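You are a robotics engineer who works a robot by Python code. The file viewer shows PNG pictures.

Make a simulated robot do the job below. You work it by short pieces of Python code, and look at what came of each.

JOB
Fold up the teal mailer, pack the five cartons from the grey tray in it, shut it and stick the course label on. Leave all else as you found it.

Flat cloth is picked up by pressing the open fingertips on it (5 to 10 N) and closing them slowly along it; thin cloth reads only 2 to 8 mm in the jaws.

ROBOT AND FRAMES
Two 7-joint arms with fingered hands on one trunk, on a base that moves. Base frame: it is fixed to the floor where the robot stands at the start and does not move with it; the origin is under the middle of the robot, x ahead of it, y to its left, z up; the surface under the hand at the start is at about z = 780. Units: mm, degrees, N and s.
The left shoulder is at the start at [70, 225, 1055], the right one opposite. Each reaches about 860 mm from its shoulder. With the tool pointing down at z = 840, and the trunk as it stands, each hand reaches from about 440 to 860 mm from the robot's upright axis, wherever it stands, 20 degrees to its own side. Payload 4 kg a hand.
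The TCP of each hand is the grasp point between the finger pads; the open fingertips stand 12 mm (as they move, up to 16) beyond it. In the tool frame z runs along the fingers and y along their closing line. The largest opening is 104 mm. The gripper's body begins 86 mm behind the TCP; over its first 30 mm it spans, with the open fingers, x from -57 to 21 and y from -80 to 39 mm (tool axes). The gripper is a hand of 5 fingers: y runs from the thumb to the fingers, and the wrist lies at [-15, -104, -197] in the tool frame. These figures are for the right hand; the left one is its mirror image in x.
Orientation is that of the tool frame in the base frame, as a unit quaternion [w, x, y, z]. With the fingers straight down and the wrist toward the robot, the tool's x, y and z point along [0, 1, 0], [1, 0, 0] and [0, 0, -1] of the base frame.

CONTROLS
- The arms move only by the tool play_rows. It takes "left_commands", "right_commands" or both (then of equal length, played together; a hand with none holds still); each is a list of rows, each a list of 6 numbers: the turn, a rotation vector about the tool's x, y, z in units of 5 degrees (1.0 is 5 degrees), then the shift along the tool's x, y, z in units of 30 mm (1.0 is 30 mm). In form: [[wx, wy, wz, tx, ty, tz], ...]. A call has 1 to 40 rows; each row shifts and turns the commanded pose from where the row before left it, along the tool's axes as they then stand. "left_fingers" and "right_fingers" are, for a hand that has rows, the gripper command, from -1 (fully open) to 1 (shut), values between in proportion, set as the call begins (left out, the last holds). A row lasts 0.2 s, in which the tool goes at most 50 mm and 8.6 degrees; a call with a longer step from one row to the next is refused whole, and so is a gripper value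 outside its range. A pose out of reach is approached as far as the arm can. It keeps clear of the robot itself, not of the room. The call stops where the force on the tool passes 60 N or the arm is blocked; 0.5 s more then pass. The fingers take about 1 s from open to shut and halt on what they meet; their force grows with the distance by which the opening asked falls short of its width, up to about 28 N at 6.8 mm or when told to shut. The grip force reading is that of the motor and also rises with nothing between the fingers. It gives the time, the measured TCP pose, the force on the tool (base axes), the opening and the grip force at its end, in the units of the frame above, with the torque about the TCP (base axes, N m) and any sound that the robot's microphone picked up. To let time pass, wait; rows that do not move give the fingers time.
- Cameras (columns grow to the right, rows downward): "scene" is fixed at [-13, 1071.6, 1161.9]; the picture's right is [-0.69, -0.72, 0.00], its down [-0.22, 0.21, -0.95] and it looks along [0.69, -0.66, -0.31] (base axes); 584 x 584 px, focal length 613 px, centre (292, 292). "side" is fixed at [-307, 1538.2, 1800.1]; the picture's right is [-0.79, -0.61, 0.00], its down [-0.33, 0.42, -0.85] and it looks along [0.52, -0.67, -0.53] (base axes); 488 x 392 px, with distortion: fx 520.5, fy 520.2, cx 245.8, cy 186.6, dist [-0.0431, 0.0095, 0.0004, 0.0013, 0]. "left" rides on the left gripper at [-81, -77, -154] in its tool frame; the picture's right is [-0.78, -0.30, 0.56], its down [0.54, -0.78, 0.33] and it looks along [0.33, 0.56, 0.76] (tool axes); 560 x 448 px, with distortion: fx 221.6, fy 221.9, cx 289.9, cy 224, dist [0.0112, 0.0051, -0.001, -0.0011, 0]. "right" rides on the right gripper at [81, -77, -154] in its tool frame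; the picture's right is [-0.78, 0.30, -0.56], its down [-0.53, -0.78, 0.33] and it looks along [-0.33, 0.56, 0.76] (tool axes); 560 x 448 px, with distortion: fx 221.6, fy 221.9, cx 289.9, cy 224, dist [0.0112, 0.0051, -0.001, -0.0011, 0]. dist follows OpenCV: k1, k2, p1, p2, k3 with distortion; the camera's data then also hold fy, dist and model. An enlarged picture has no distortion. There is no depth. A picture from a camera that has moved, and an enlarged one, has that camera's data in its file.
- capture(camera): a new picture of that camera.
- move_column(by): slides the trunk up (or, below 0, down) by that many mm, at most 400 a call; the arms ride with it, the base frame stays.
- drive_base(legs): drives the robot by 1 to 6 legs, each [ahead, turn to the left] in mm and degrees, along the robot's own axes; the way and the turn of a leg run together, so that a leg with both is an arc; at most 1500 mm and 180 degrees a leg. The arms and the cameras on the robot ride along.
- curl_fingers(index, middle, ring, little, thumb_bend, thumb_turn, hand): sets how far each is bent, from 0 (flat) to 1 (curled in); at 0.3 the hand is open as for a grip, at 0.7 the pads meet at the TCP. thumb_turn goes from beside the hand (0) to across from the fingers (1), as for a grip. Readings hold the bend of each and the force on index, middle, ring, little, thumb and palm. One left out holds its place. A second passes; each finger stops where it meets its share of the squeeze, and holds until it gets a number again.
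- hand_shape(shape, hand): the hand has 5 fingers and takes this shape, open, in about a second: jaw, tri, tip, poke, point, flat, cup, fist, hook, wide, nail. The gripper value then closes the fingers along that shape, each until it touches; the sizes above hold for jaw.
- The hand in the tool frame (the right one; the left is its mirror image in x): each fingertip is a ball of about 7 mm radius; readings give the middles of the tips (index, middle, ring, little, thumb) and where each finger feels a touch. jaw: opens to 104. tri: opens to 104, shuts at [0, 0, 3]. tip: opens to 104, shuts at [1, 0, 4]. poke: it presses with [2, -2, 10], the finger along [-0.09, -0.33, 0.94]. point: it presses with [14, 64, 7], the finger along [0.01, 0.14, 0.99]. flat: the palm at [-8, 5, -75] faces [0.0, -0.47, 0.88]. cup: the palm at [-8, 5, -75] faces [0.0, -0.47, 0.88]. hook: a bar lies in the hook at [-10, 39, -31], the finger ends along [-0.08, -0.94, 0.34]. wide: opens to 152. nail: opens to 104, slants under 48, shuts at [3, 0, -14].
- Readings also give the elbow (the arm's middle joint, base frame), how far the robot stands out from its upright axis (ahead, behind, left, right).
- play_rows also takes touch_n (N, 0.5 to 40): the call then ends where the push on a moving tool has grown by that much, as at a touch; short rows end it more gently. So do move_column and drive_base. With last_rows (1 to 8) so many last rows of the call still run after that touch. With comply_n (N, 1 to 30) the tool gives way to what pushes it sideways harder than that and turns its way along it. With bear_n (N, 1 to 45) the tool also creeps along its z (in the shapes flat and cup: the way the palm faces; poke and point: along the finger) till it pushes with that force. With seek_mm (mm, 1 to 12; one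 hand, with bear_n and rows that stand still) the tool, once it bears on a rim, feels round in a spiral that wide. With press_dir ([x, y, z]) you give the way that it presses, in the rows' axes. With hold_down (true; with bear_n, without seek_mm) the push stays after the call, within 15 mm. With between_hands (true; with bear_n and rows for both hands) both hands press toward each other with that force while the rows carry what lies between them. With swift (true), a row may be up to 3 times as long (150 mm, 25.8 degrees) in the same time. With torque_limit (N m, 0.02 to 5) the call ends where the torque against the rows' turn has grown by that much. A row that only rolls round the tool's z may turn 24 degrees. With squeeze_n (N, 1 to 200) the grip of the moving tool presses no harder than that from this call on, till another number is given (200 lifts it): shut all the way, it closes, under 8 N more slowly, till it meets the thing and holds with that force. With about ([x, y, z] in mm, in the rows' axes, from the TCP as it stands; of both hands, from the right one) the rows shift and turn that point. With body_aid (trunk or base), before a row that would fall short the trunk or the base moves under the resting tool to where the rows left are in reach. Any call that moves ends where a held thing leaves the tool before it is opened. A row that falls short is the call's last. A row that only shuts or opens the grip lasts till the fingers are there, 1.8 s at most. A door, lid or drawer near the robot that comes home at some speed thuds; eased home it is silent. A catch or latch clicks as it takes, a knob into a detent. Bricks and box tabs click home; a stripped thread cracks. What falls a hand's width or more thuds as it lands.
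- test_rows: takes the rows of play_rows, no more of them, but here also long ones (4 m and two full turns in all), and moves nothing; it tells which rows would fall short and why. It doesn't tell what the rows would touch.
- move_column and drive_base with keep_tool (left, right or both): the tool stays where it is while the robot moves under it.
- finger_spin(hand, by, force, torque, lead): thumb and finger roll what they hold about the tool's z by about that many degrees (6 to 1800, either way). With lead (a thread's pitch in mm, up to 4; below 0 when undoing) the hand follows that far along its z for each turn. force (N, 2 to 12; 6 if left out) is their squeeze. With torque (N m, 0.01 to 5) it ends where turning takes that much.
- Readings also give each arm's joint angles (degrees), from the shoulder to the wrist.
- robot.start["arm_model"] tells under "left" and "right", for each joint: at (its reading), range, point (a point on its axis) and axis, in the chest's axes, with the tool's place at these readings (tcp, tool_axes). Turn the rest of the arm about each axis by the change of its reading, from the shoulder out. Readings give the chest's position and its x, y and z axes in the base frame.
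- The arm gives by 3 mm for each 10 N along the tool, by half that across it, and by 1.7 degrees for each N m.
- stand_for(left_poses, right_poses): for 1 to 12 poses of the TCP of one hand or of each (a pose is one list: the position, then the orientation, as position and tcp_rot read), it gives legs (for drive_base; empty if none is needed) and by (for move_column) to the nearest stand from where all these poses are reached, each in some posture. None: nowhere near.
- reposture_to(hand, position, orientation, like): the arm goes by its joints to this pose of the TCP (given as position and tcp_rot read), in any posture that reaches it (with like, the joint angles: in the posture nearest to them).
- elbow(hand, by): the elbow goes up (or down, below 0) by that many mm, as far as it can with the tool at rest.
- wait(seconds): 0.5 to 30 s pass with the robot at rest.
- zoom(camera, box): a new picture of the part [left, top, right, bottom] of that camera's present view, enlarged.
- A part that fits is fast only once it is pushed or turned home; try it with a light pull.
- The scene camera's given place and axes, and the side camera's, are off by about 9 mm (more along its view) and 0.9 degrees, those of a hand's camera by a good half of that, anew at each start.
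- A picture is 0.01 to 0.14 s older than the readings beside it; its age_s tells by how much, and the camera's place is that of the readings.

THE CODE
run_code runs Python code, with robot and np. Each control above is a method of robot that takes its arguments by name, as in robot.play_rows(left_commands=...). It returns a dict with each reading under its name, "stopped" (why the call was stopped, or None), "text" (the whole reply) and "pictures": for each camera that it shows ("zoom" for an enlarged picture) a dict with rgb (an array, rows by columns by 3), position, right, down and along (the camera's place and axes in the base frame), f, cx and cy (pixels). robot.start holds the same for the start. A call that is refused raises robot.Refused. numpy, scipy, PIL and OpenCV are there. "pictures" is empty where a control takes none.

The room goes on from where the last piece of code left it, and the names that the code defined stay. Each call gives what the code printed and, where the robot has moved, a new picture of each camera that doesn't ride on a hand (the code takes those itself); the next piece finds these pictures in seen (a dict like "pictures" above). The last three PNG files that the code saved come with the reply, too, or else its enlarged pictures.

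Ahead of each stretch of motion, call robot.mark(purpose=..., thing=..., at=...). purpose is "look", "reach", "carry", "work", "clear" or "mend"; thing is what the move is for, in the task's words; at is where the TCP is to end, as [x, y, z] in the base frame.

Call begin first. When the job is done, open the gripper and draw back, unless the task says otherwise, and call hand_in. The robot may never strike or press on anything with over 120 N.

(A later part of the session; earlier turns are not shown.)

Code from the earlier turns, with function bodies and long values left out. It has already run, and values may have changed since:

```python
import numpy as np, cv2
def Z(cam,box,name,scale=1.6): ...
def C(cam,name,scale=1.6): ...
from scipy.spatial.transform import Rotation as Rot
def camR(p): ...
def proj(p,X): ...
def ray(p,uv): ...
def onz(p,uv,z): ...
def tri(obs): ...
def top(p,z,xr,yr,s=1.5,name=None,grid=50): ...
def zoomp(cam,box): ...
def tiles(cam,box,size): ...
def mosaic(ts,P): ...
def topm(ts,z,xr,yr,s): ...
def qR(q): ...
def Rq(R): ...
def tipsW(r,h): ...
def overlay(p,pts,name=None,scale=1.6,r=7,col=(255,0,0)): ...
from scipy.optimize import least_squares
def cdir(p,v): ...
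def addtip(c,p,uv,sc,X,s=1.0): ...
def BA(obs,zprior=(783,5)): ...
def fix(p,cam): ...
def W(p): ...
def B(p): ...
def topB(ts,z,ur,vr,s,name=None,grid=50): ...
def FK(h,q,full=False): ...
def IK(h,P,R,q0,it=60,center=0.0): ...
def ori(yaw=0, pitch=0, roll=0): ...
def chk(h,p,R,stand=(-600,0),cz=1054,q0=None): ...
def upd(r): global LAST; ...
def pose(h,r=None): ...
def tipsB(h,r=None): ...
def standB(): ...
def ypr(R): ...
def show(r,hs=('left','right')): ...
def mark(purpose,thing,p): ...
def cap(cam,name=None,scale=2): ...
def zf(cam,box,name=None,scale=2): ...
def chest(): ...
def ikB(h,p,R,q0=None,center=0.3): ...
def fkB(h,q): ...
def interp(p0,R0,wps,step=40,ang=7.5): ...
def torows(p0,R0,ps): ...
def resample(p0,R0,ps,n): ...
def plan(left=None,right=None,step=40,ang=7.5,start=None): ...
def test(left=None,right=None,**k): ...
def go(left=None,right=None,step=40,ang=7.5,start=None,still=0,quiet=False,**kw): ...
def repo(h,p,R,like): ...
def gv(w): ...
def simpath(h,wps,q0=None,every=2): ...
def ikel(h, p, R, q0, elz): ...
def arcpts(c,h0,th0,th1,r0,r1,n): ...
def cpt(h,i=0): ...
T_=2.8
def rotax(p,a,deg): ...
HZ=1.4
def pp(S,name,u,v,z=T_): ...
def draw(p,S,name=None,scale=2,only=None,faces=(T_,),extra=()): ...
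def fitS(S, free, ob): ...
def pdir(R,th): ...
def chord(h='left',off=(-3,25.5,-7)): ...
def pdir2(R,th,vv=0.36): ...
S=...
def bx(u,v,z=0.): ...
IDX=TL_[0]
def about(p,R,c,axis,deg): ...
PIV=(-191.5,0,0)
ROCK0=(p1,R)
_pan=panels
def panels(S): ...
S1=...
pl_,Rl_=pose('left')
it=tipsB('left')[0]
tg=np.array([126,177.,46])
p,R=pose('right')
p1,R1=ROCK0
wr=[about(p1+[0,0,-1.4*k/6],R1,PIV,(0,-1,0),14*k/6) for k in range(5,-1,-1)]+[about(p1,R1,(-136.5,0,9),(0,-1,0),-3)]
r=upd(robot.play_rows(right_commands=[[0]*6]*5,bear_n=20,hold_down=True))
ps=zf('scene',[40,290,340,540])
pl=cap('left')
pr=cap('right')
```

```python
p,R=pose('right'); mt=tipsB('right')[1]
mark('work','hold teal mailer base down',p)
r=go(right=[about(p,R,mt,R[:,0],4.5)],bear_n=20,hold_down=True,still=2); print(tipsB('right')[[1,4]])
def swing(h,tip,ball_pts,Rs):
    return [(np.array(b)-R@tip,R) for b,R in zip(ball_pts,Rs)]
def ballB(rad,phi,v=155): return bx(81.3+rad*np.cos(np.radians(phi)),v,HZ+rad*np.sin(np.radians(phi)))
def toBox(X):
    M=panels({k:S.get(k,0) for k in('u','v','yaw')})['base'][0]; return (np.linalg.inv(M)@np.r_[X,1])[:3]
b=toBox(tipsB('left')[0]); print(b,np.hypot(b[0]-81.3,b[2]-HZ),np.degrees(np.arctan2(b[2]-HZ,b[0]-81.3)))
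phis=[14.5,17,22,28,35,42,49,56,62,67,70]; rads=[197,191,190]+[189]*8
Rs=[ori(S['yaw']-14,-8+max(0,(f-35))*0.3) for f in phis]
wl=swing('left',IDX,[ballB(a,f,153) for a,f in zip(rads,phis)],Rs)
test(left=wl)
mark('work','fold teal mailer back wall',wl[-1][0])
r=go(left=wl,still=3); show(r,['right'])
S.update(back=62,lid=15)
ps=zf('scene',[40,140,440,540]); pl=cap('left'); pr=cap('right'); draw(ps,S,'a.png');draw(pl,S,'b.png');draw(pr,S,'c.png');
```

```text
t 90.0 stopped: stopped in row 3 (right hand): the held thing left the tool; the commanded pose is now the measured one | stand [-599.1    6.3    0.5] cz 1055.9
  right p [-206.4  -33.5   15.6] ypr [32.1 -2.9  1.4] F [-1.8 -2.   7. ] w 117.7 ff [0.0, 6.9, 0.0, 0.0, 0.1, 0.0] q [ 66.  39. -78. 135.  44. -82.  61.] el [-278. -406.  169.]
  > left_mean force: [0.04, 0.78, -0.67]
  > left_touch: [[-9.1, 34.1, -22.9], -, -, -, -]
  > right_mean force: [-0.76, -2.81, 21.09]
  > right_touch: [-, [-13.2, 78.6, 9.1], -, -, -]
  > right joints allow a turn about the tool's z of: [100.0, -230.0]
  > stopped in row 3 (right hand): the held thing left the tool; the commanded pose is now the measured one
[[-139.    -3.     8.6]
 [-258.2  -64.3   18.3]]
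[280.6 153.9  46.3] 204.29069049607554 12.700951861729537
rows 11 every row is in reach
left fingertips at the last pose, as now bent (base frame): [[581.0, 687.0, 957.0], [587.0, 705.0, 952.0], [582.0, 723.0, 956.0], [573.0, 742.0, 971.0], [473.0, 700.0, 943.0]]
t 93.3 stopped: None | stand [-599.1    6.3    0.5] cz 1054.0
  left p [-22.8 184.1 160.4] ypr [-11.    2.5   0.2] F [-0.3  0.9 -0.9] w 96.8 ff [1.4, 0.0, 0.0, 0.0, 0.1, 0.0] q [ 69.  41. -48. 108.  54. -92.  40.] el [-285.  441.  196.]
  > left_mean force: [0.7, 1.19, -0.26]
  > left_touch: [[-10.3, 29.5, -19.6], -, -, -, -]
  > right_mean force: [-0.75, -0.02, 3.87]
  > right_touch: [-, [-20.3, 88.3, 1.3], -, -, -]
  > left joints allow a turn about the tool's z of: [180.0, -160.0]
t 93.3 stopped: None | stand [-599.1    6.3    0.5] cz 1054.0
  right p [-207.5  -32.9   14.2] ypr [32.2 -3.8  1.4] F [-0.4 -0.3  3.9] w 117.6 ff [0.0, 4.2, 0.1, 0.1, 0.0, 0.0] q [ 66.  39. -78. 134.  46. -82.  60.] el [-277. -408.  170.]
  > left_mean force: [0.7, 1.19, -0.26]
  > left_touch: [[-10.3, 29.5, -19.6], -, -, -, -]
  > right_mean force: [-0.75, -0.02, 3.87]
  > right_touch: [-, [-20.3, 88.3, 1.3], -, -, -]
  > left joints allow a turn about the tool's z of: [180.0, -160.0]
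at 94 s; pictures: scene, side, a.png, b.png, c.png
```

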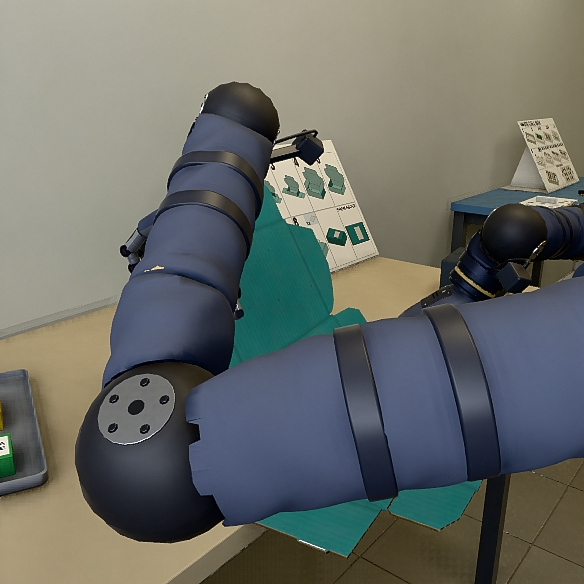

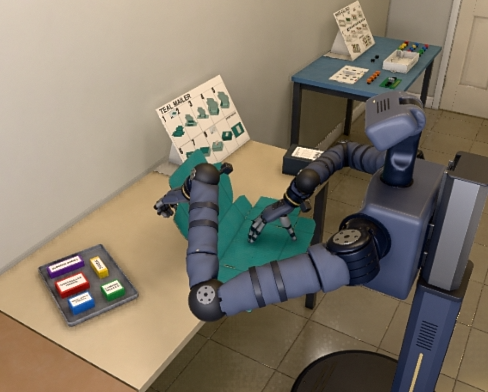

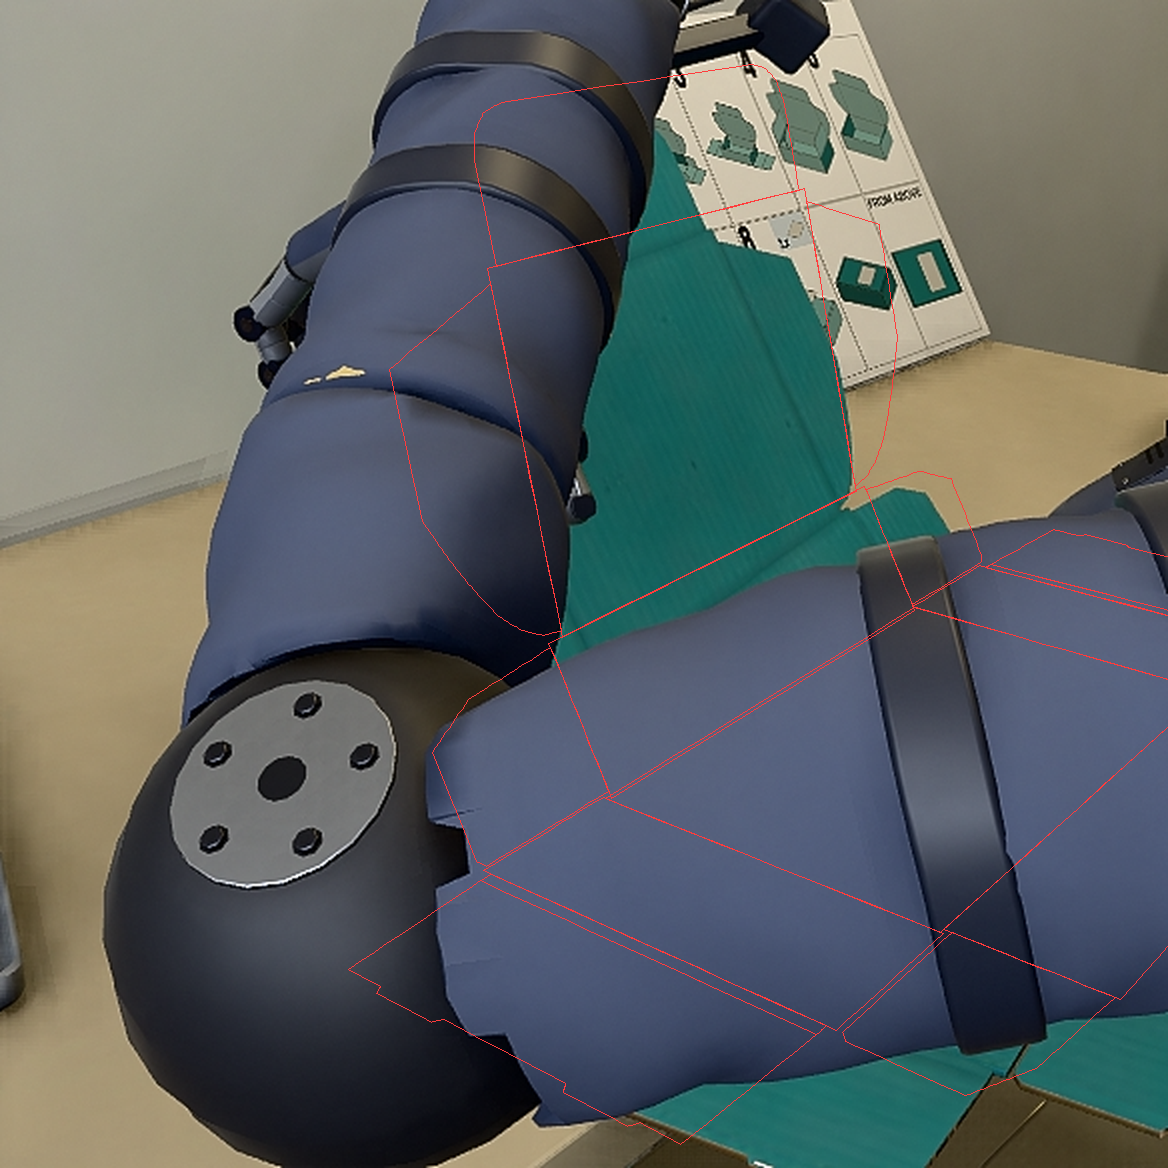

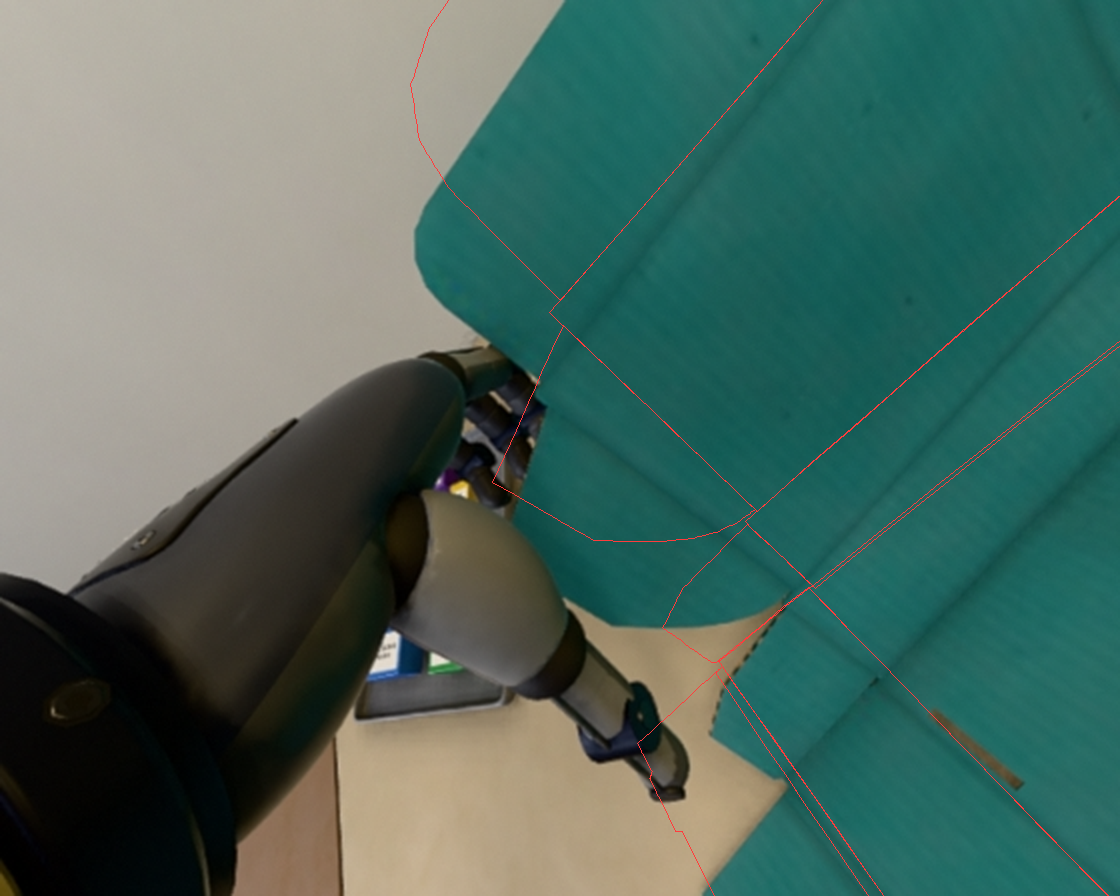

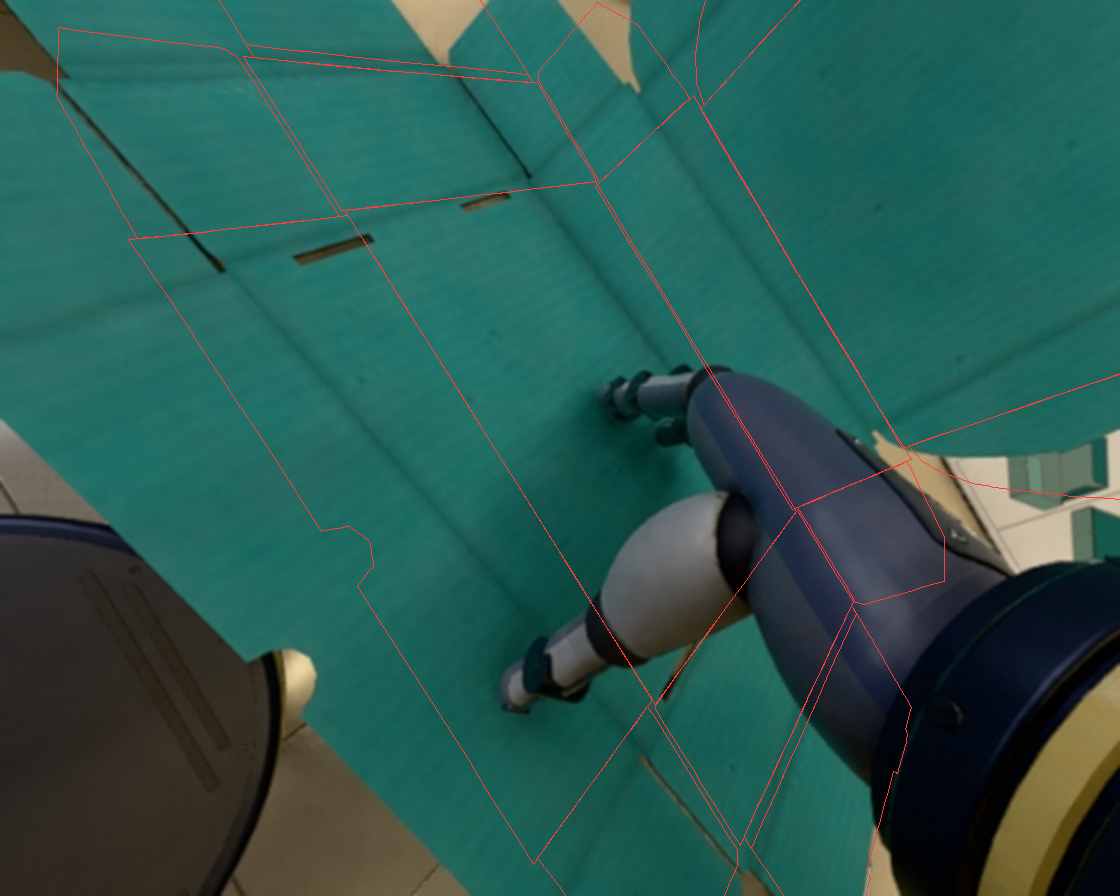

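```python
mark('mend','hold teal mailer base down',pose('right')[0])
r=upd(robot.play_rows(right_commands=[[0]*6]*5,bear_n=24,hold_down=True)); show(r); print(tipsB('right')[[0,1,4]])
pl=cap('left','a.png'); pr=cap('right','b.png'); sd=zf('side',[150,140,330,330],'c.png',2.4)
```

```text
t 95.4 stopped: None | stand [-599.1    6.3    0.5] cz 1054.8
  left p [-25.3 183.7 159.8] ypr [-11.    2.6   0.1] F [ 1.7  0.6 -0.4] w 96.7 ff [1.8, 0.0, 0.1, 0.0, 0.1, 0.0] q [ 69.  41. -48. 108.  54. -92.  40.] el [-285.  441.  196.]
  right p [-204.5  -35.8    7.8] ypr [30.8 -1.   0.7] F [ 0.8 -7.1 23.1] w 119.9 ff [0.0, 19.4, 0.0, 0.1, 3.5, 0.0] q [ 64.  39. -79. 135.  40. -82.  62.] el [-279. -408.  162.]
  > left_mean force: [0.75, 0.76, -0.55]
  > left_touch: [[-10.7, 28.6, -19.1], -, -, -, -]
  > right_mean force: [-0.87, -3.78, 16.23]
  > right_touch: [-, [-14.3, 86.5, 3.2], -, -, [2.3, -61.4, 6.6]]
  > right joints allow a turn about the tool's z of: [100.0, -230.0]
[[-147.4    8.1   11.2]
 [-128.6   -1.8    8. ]
 [-259.   -65.8    7.6]]
at 95 s; pictures: scene, side, a.png, b.png, c.png
```

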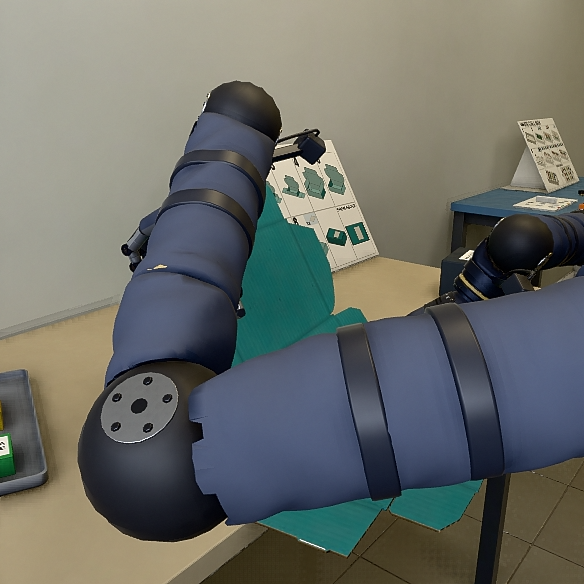

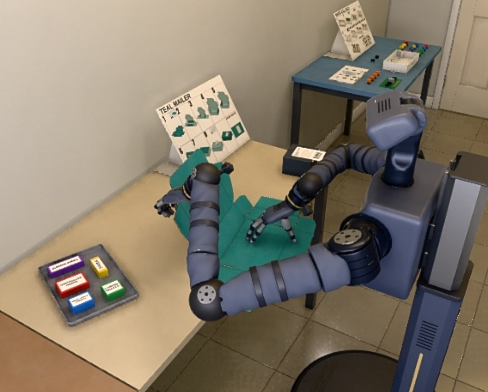

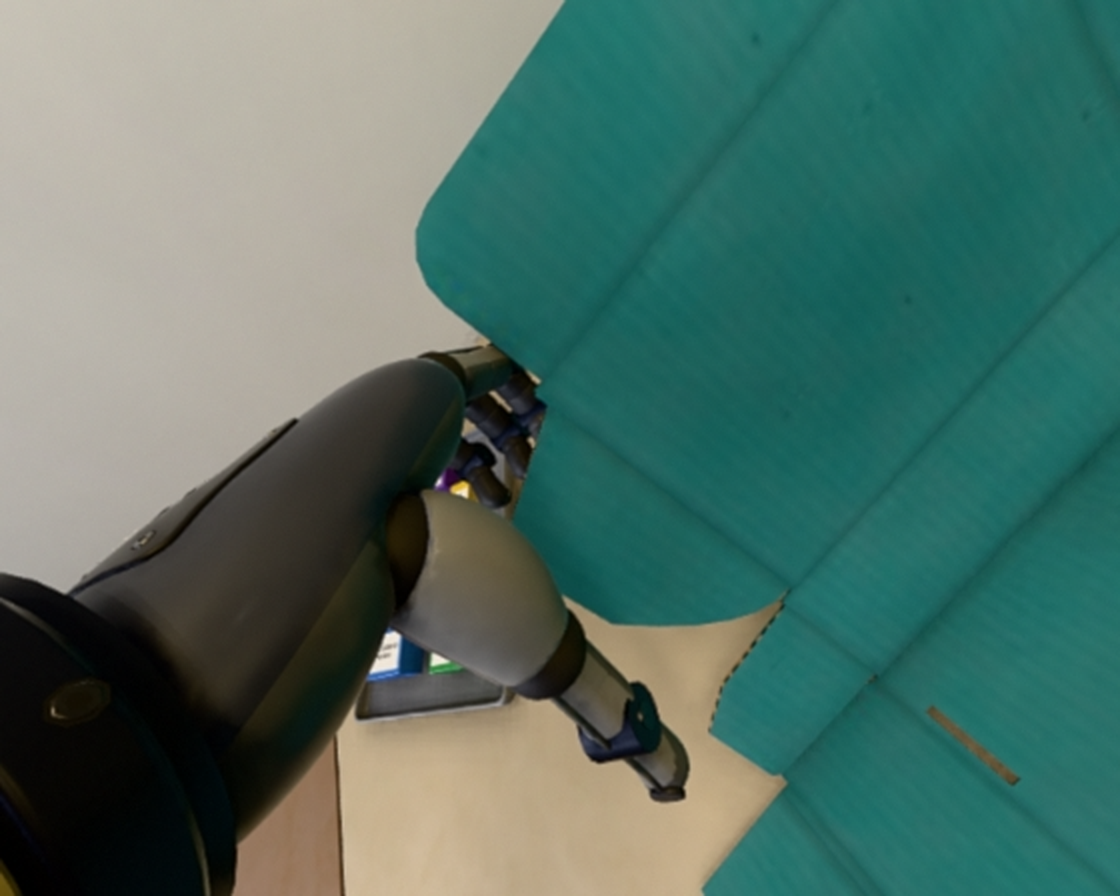

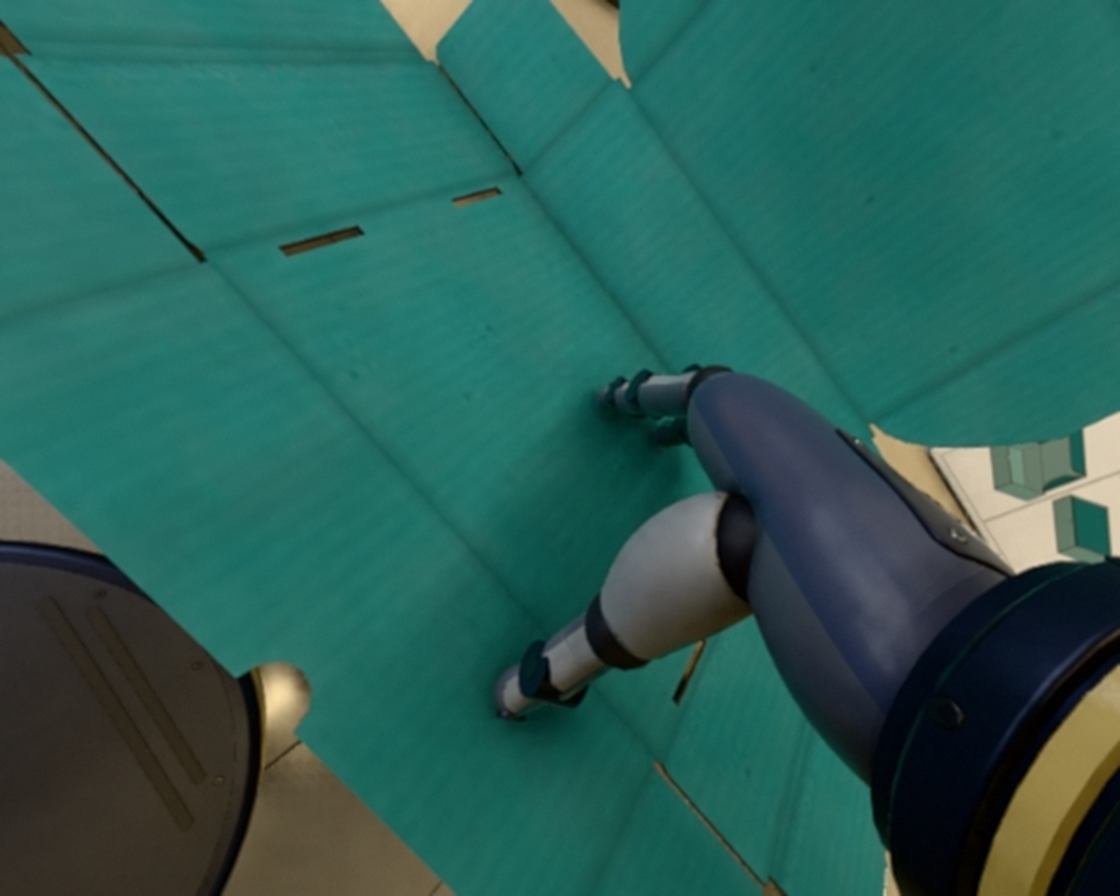

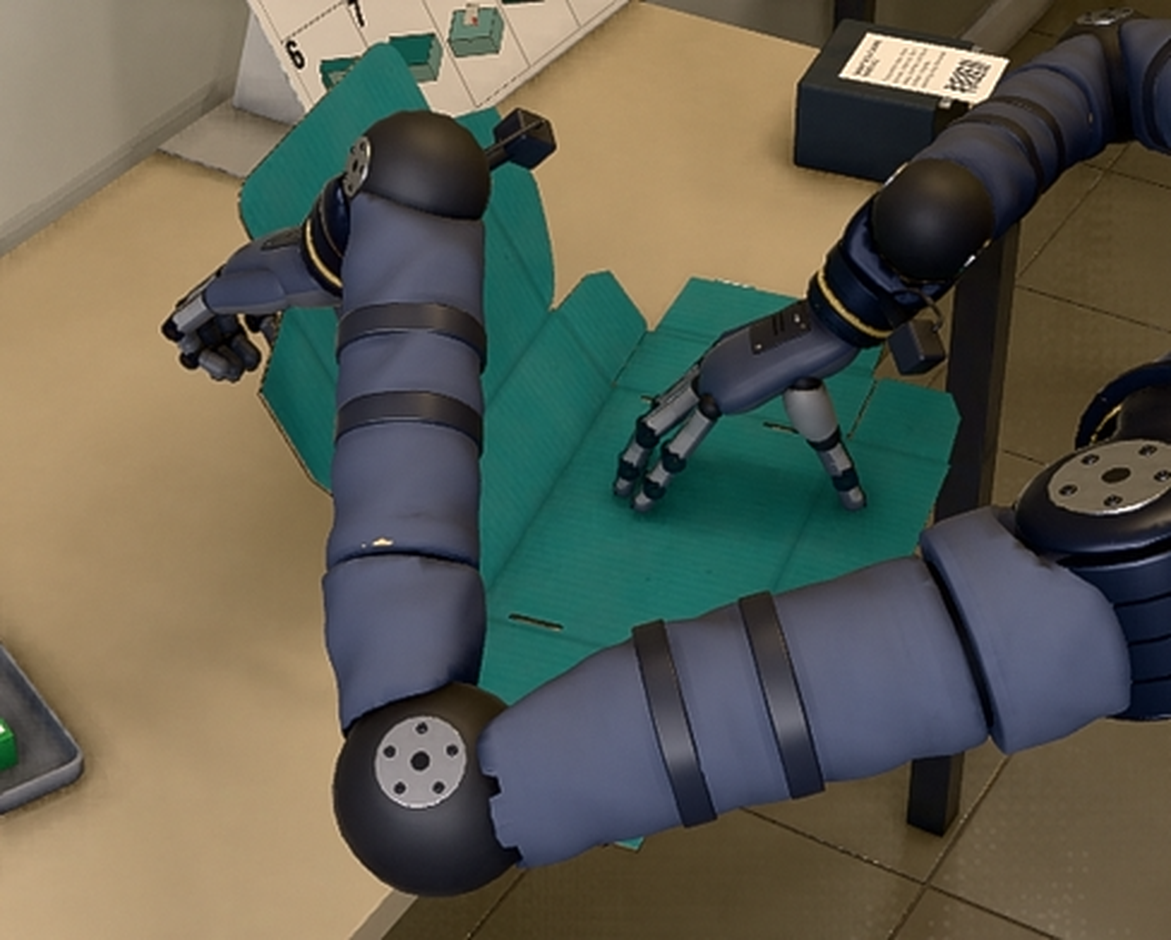

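```python
S=fitS({**S,'u':-175,'yaw':12,'back':45},['u','v','yaw','back','lid','dustL','front'],[(pl,2,(537,386),'lid',311.5,114.5),(pl,2,(709,731),'beL',134.2,200),(pl,2,(702,890),'inL',75.5,273),(pl,2,(1021,779),'base',26.5,117),(pl,2,(934,706),'base',60,117),(pl,2,(611,623),'dustL',222,176.5),
 (pr,2,(237,678),'front',-152.5,11),(pr,2,(297,731),'front',-152.5,-11),(pr,2,(285,256),'base',-60,117),(pr,2,(502,193),'base',60,117),(pr,2,(618,79),'back',152.2,123),(sd,2.4,(691,279),'inR',75.5,-273),(sd,2.4,(950,392),'feR',-134.5,-200),(sd,2.4,(610,271),'beR',134.2,-200),(sd,2.4,(259,393),'dustL',283,176.5)])
b=toBox(tipsB('left')[0]); print('ball',b,np.hypot(b[0]-81.3,b[2]-HZ),np.degrees(np.arctan2(b[2]-HZ,b[0]-81.3)))
print('ball on flap',(np.linalg.inv(panels(S)['dustL'][0])@np.r_[tipsB('left')[0],1])[:3]); print('right tips',[toBox(t) for t in tipsB('right')])
draw(pl,S,'a.png');draw(sd,S,'b.png',2.4);
```

```text
{'u': -165.18, 'v': 6.32, 'yaw': 10.55, 'back': 51.01, 'lid': 4.36, 'dustL': 11.0, 'front': -2.07} res [2.6 0.8 0.7 0.9 0.8 2.7 0.9 1.2 1.4 1.3 1.2 2.4 0.3 1.2 1.1]
ball [197.5 129.  177.6] 211.08929854272472 56.58395541878103
ball on flap [292.5 130.6   8.3]
right tips [array([17.9, -1.5, 11.2]), array([ 34.5, -14.7,   8. ]), array([ 34.1, -35.9,  11.5]), array([ 29.7, -56.2,  30.3]), array([-105.4,  -53.8,    7.6])]
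at 95 s; pictures: a.png, b.png
```

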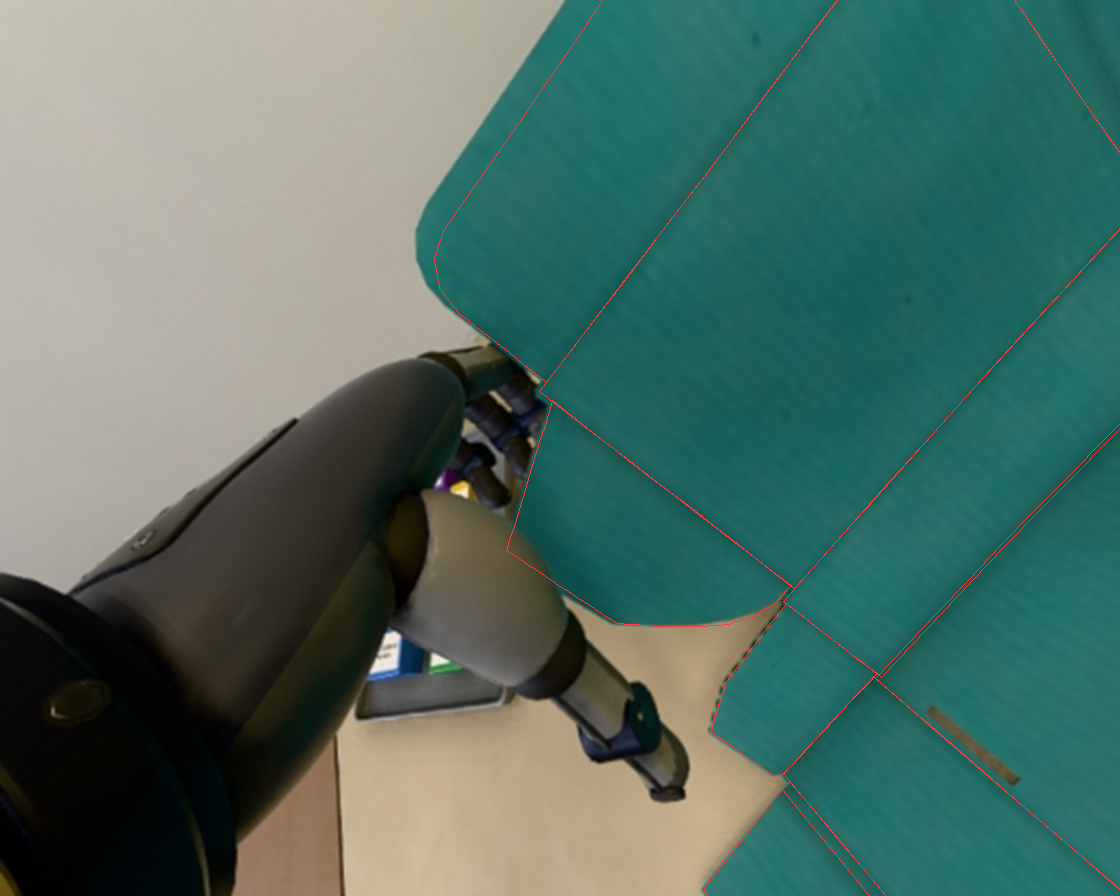

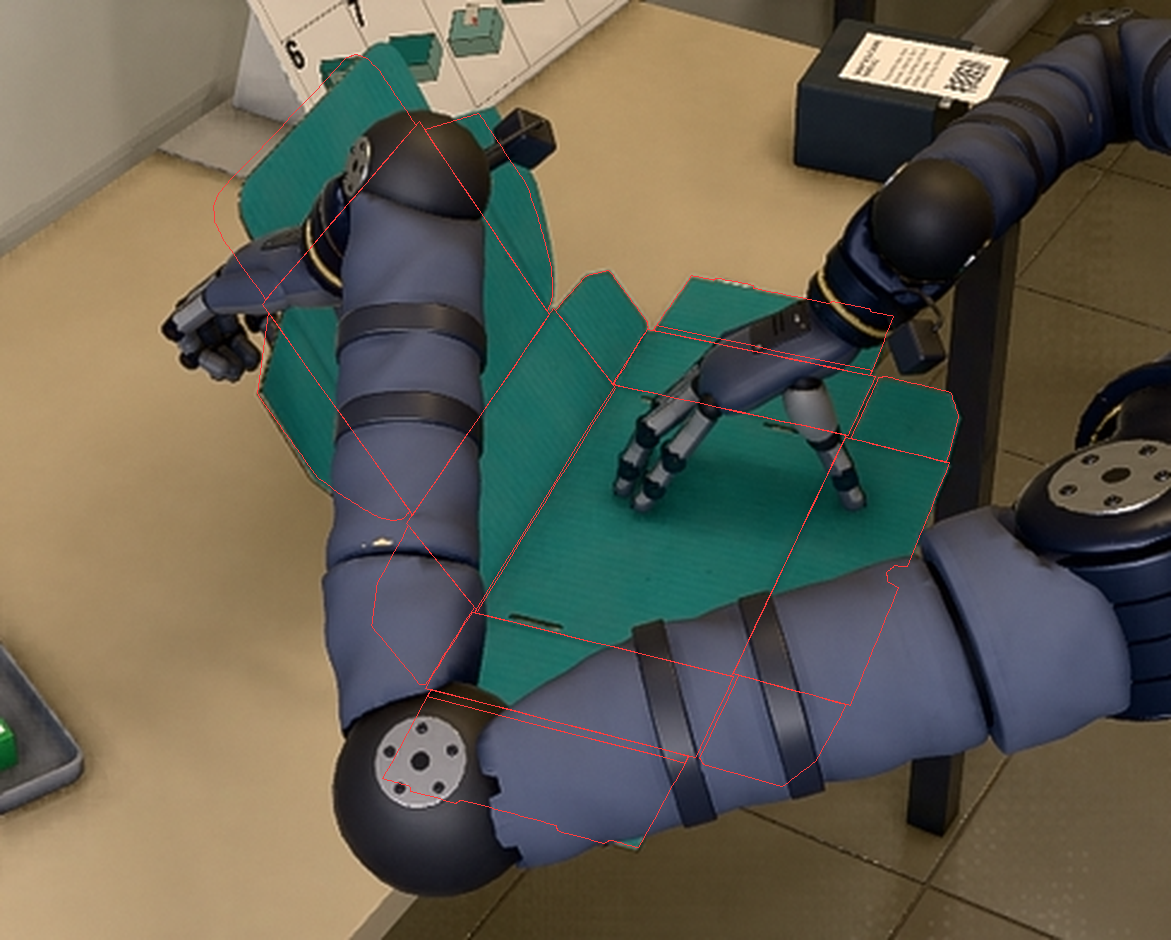

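```python
def inPanel(S,name,X): return (np.linalg.inv(panels(S)[name][0])@np.r_[X,1])[:3]
def fitS(S,free,ob,ex=None):
    def f(x):
        s={**S,**dict(zip(free,x))}; P=panels(s); o=[]
        for b in ob:
            p,sc,uv=b[:3]; X=W((P[b[3]][0]@[b[4],b[5],b[6] if len(b)>6 else T_,1])[:3]); o+=list(np.cross(X-p['position'],ray(p,np.array(uv)/sc)))
        if ex: o+=list(ex(s))
        return np.array(o)
    r=least_squares(f,[S.get(k,0.) for k in free]); s={**S,**dict(zip(free,[round(float(x),2) for x in r.x]))}
    print({k:s[k] for k in free},'res',np.linalg.norm(r.fun[:3*len(ob)].reshape(-1,3),axis=1),r.fun[3*len(ob):]); return s
ps=zf('scene',[220,170,400,350],'c.png')
ob=[(pl,2,(537,386),'lid',311.5,114.5),(pl,2,(709,731),'beL',134.2,200),(pl,2,(702,890),'inL',75.5,273),(pl,2,(1021,779),'base',26.5,117),(pl,2,(934,706),'base',60,117),(pl,2,(611,623),'dustL',222,176.5),
 (pr,2,(237,678),'front',-152.5,11),(pr,2,(297,731),'front',-152.5,-11),(pr,2,(285,256),'base',-60,117),(pr,2,(502,193),'base',60,117),(pr,2,(618,79),'back',152.2,123),(sd,2.4,(691,279),'inR',75.5,-273),(sd,2.4,(950,392),'feR',-134.5,-200),(sd,2.4,(610,271),'beR',134.2,-200),(sd,2.4,(259,393),'dustL',283,176.5)]
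S2=fitS(S,['u','v','yaw','back','lid','dustL','front'],ob,lambda s:[2*(inPanel(s,'dustL',tipsB('left')[0])[2]+7)])
print(inPanel(S2,'dustL',tipsB('left')[0]))
draw(pl,S2,'a.png');draw(sd,S2,'b.png',2.4);draw(ps,S2,'c.png');
```

```text
{'u': -165.0, 'v': 6.32, 'yaw': 10.55, 'back': 52.21, 'lid': 10.1, 'dustL': -1.9, 'front': -2.07} res [5.3 1.3 0.7 1.  1.  1.6 0.8 1.  1.5 1.4 1.8 2.5 0.2 1.  1.3] [0.8]
[292.4 129.3  -6.6]
at 95 s; pictures: a.png, b.png, c.png
```

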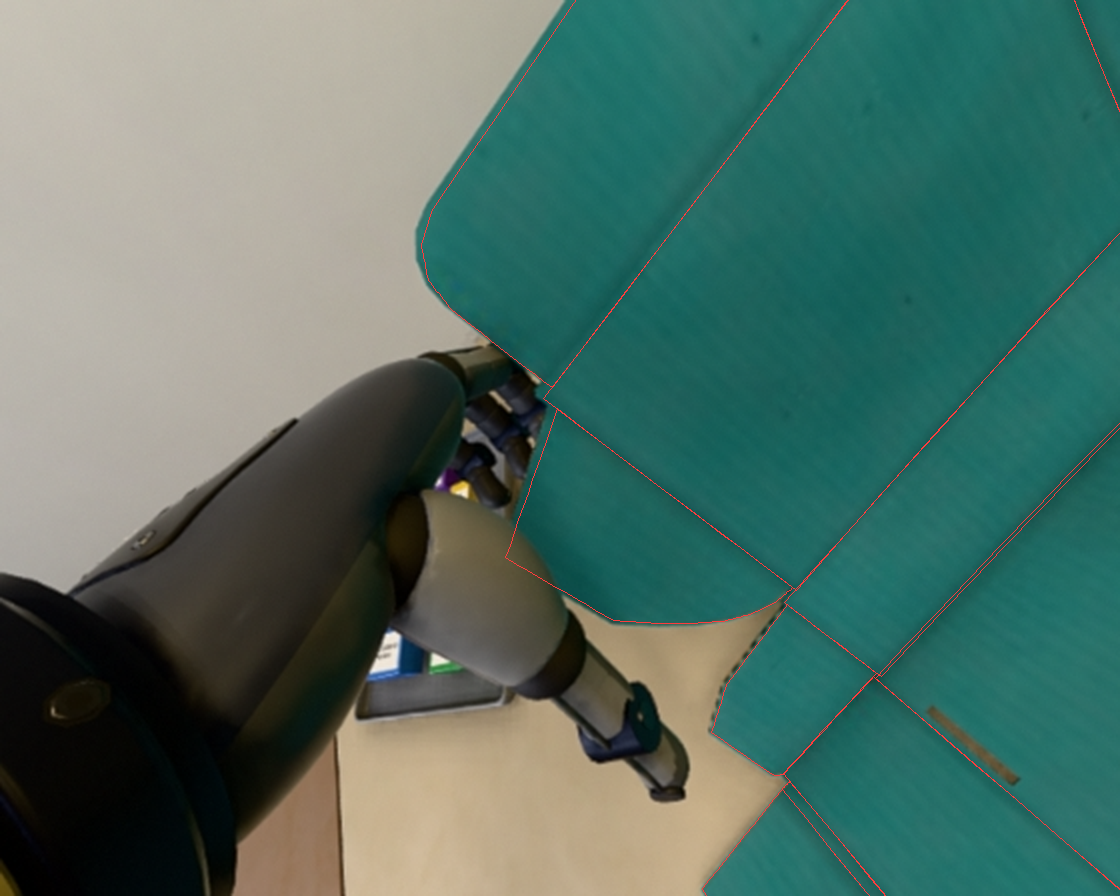

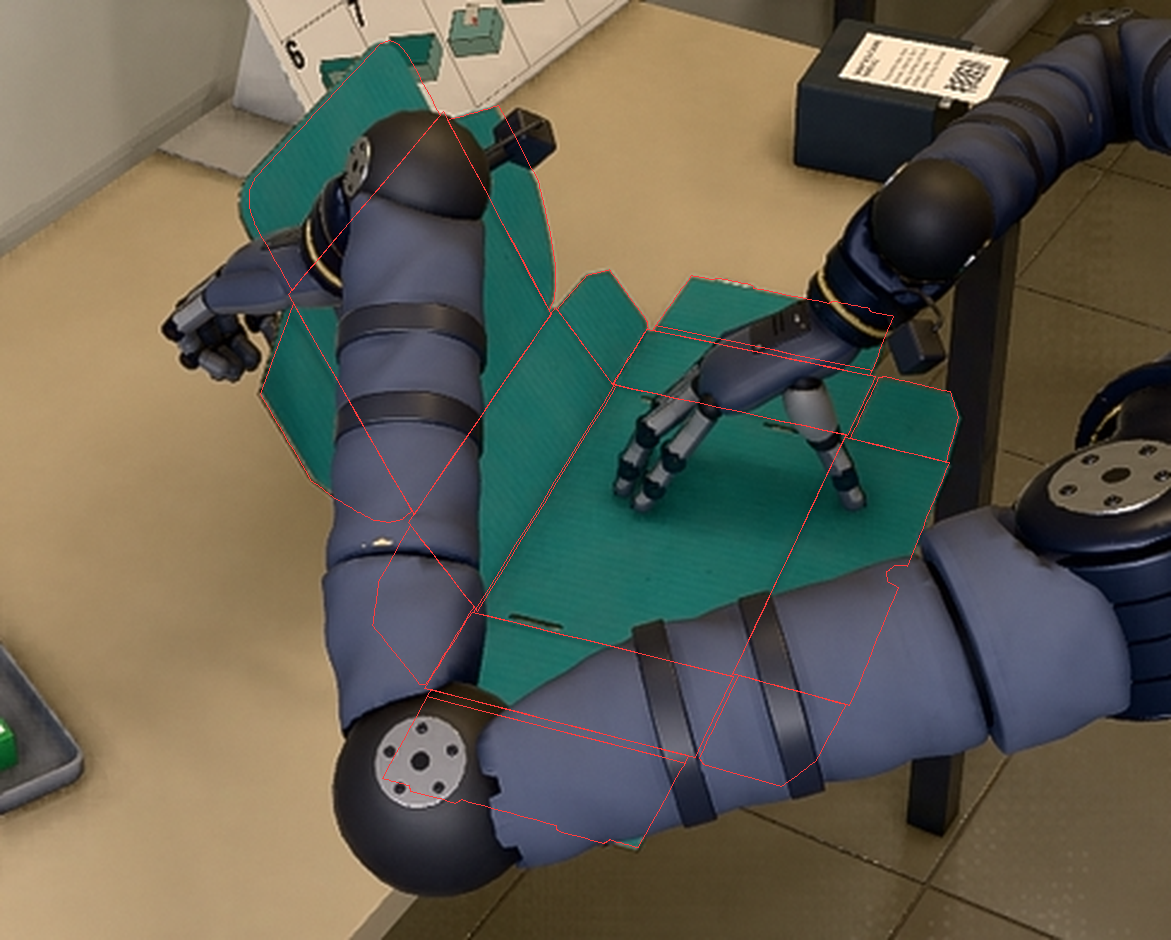

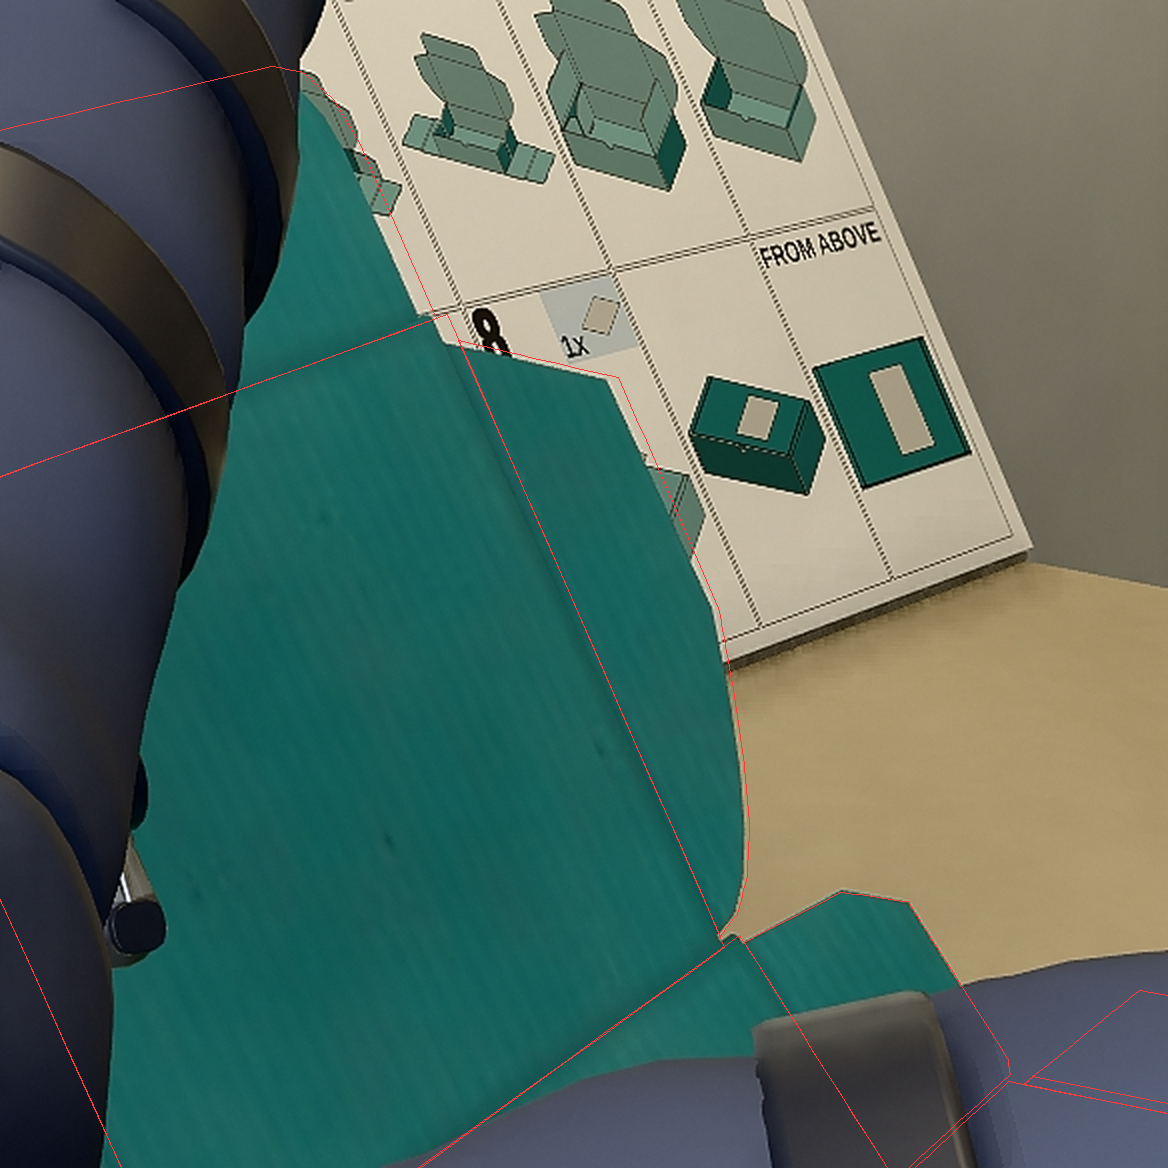

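```python
S={**S2,'lid':8.5,'dustL':2}
def press(h,n,rows=5):
    r=upd(robot.play_rows(**{h+'_commands':[[0]*6]*rows},bear_n=n,hold_down=True)); show(r,[h]); return r
mark('mend','hold teal mailer base down',pose('right')[0])
r=upd(robot.curl_fingers(hand='right',thumb_bend=0.1,thumb_turn=0.6)); show(r,['right']); print(r['right_fingertips'])
if r['right_wrist_force'][2]<15: r=press('right',22)
pl_,Rl_=pose('left'); it=tipsB('left')[0]; q=inPanel(S,'dustL',it); print(q)
RL=ori(S['yaw']-16,3); tg=pp(S,'dustL',276,150,q[2])
mark('work','fold teal mailer back wall',tg-RL@IDX)
r=go(left=[(tg-RL@IDX,RL,9)]); print(inPanel(S,'dustL',tipsB('left')[0])); show(r,['right'])
pl=cap('left'); draw(pl,S,'a.png');
```

```text
t 96.7 stopped: None | stand [-599.2    6.3    0.5] cz 1054.8
  right p [-203.6  -36.4    6. ] ypr [30.9 -1.   0.7] F [-1.5 -9.2 19.6] w 144.5 ff [0.0, 19.6, 0.0, 0.0, 0.0, 0.0] q [ 64.  40. -79. 136.  40. -82.  62.] el [-285. -409.  159.]
  > left_mean force: [0.67, 0.72, -1.08]
  > left_touch: [[-10.0, 28.8, -19.2], -, -, -, -]
  > right_mean force: [-0.08, -5.35, 19.21]
  > right_touch: [-, [-12.9, 88.5, 0.6], -, -, -]
[[8.4, 73.7, -5.6], [-9.9, 84.4, -2.9], [-29.4, 74.8, -5.3], [-46.7, 63.3, -24.1], [61.3, -76.2, -23.3]]
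[292.8 128.7  -3.4]
t 98.5 stopped: None | stand [-599.2    6.3    0.5] cz 1054.8
  left p [-36.8 198.6 146. ] ypr [-5.8  3.2 -0.1] F [ 1.5 -0.5 -0.5] w 97.3 ff [1.4, 0.0, 0.1, 0.0, 0.0, 0.1] q [ 66.  44. -48. 113.  51. -93.  46.] el [-301.  452.  186.]
  > left_touch: [[-10.2, 30.3, -19.0], -, -, -, -]
  > right_touch: [[7.2, 73.0, 2.8], [-14.0, 87.5, 2.0], -, -, -]
  > left joints allow a turn about the tool's z of: [200.0, -150.0]
[277.4 148.3  -4.8]
t 98.5 stopped: None | stand [-599.2    6.3    0.5] cz 1054.8
  right p [-204.3  -34.9    7.5] ypr [31.1 -0.8  0.6] F [-0.4 -7.3 19. ] w 144.6 ff [0.6, 18.6, 0.0, 0.0, 0.1, 0.0] q [ 64.  40. -79. 135.  40. -82.  62.] el [-285. -411.  160.]
  > left_touch: [[-10.2, 30.3, -19.0], -, -, -, -]
  > right_touch: [[7.2, 73.0, 2.8], [-14.0, 87.5, 2.0], -, -, -]
  > left joints allow a turn about the tool's z of: [200.0, -150.0]
at 99 s; pictures: scene, side, a.png
```

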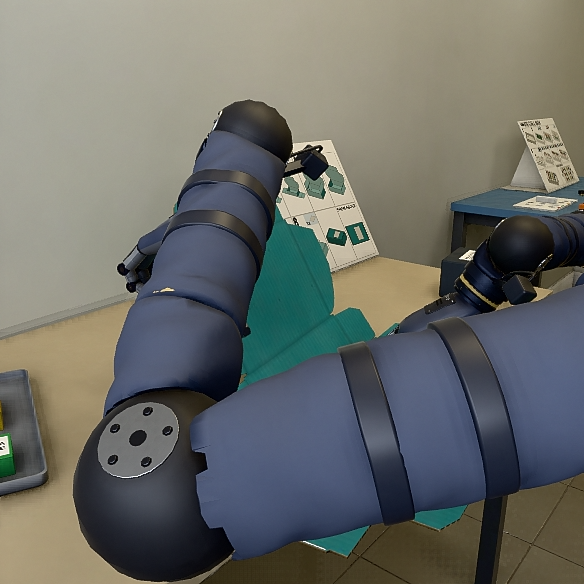

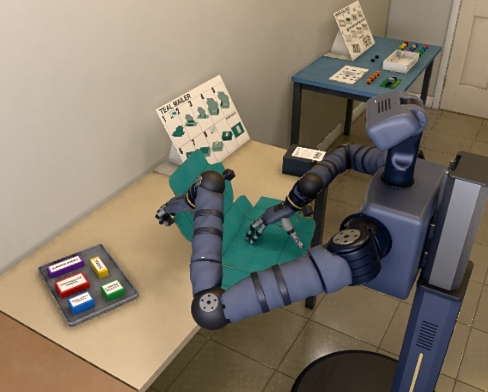

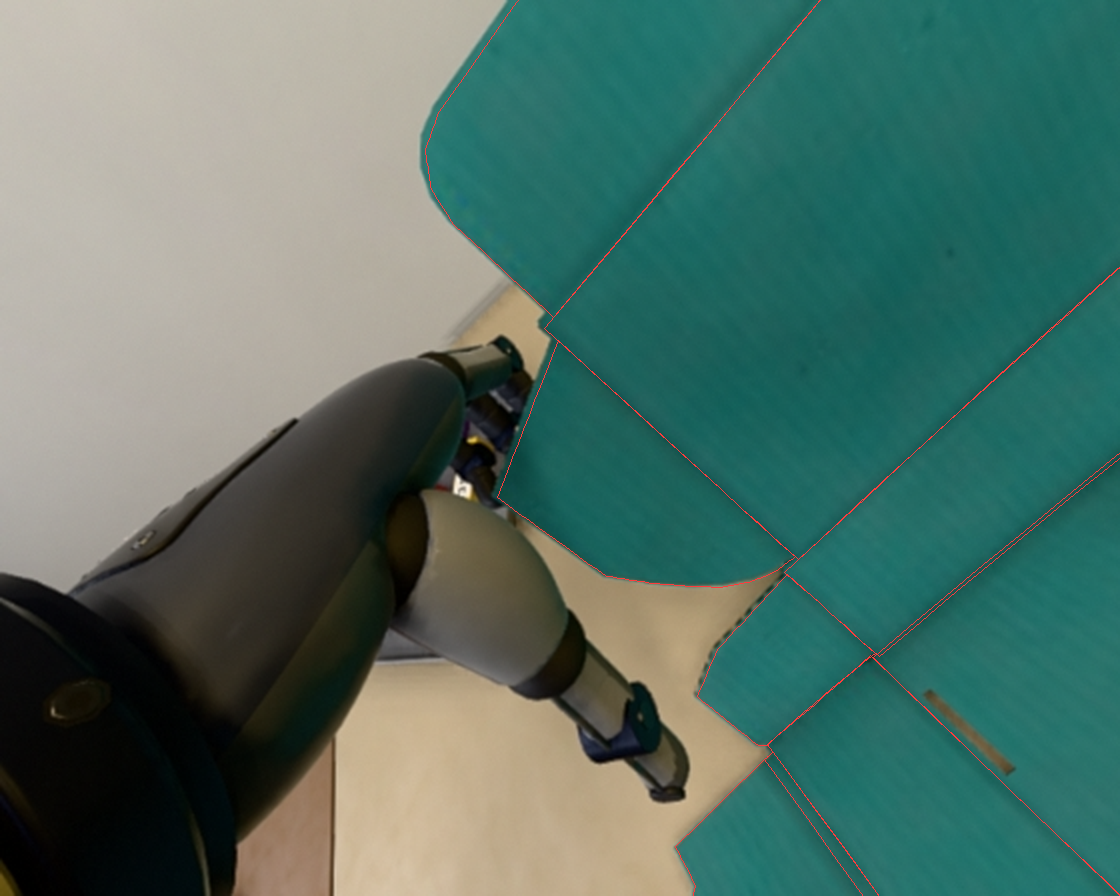

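```python
mark('work','fold teal mailer back wall',pose('left')[0])
r=upd(robot.drive_base(legs=[[-125,0]],keep_tool='both')); show(r)
print(inPanel(S,'dustL',tipsB('left')[0]))
def ballS(back,lid=9,u=276,v=150,z=-6): return pp({**S,'back':back,'lid':lid,'dustL':2},'dustL',u,v,z)
bs=[56,62,69,76,83,90,96,101,104]
wl=[]
for b_ in bs:
    R=ori(S['yaw']-16,3+(b_-52)*0.3); wl.append((ballS(b_,9+(b_-52)*0.03,u=275)-R@IDX,R))
test(left=wl)
pl=cap('left'); draw(pl,S,'a.png');
```

```text
t 102.3 stopped: None | stand [-722.4    4.5    0.7] cz 1055.7
  left p [-36.6 199.  145.6] ypr [-5.8  3.  -0.1] F [0.6 1.  0.5] w 97.0 ff [1.2, 0.0, 0.0, 0.0, 0.2, 0.0] q [ 73.  31. -50.  81.  48. -82.  30.] el [-376.  390.  201.]
  right p [-204.3  -35.1    7.6] ypr [31.2 -1.1  0.7] F [ 3.4 -4.1 16.5] w 143.9 ff [0.0, 16.5, 0.1, 0.0, 0.0, 0.0] q [ 68.  35. -76. 111.  50. -70.  45.] el [-386. -391.  178.]
  > left_touch: [[-9.5, 28.8, -18.5], -, -, -, -]
  > right_touch: [-, [-12.7, 88.3, 2.6], -, -, -]
[277.1 148.6  -5.3]
rows 9 every row is in reach
left fingertips at the last pose, as now bent (base frame): [[405.0, 651.0, 963.0], [408.0, 670.0, 960.0], [401.0, 686.0, 962.0], [386.0, 705.0, 974.0], [301.0, 653.0, 919.0]]
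at 102 s; pictures: scene, side, a.png
```

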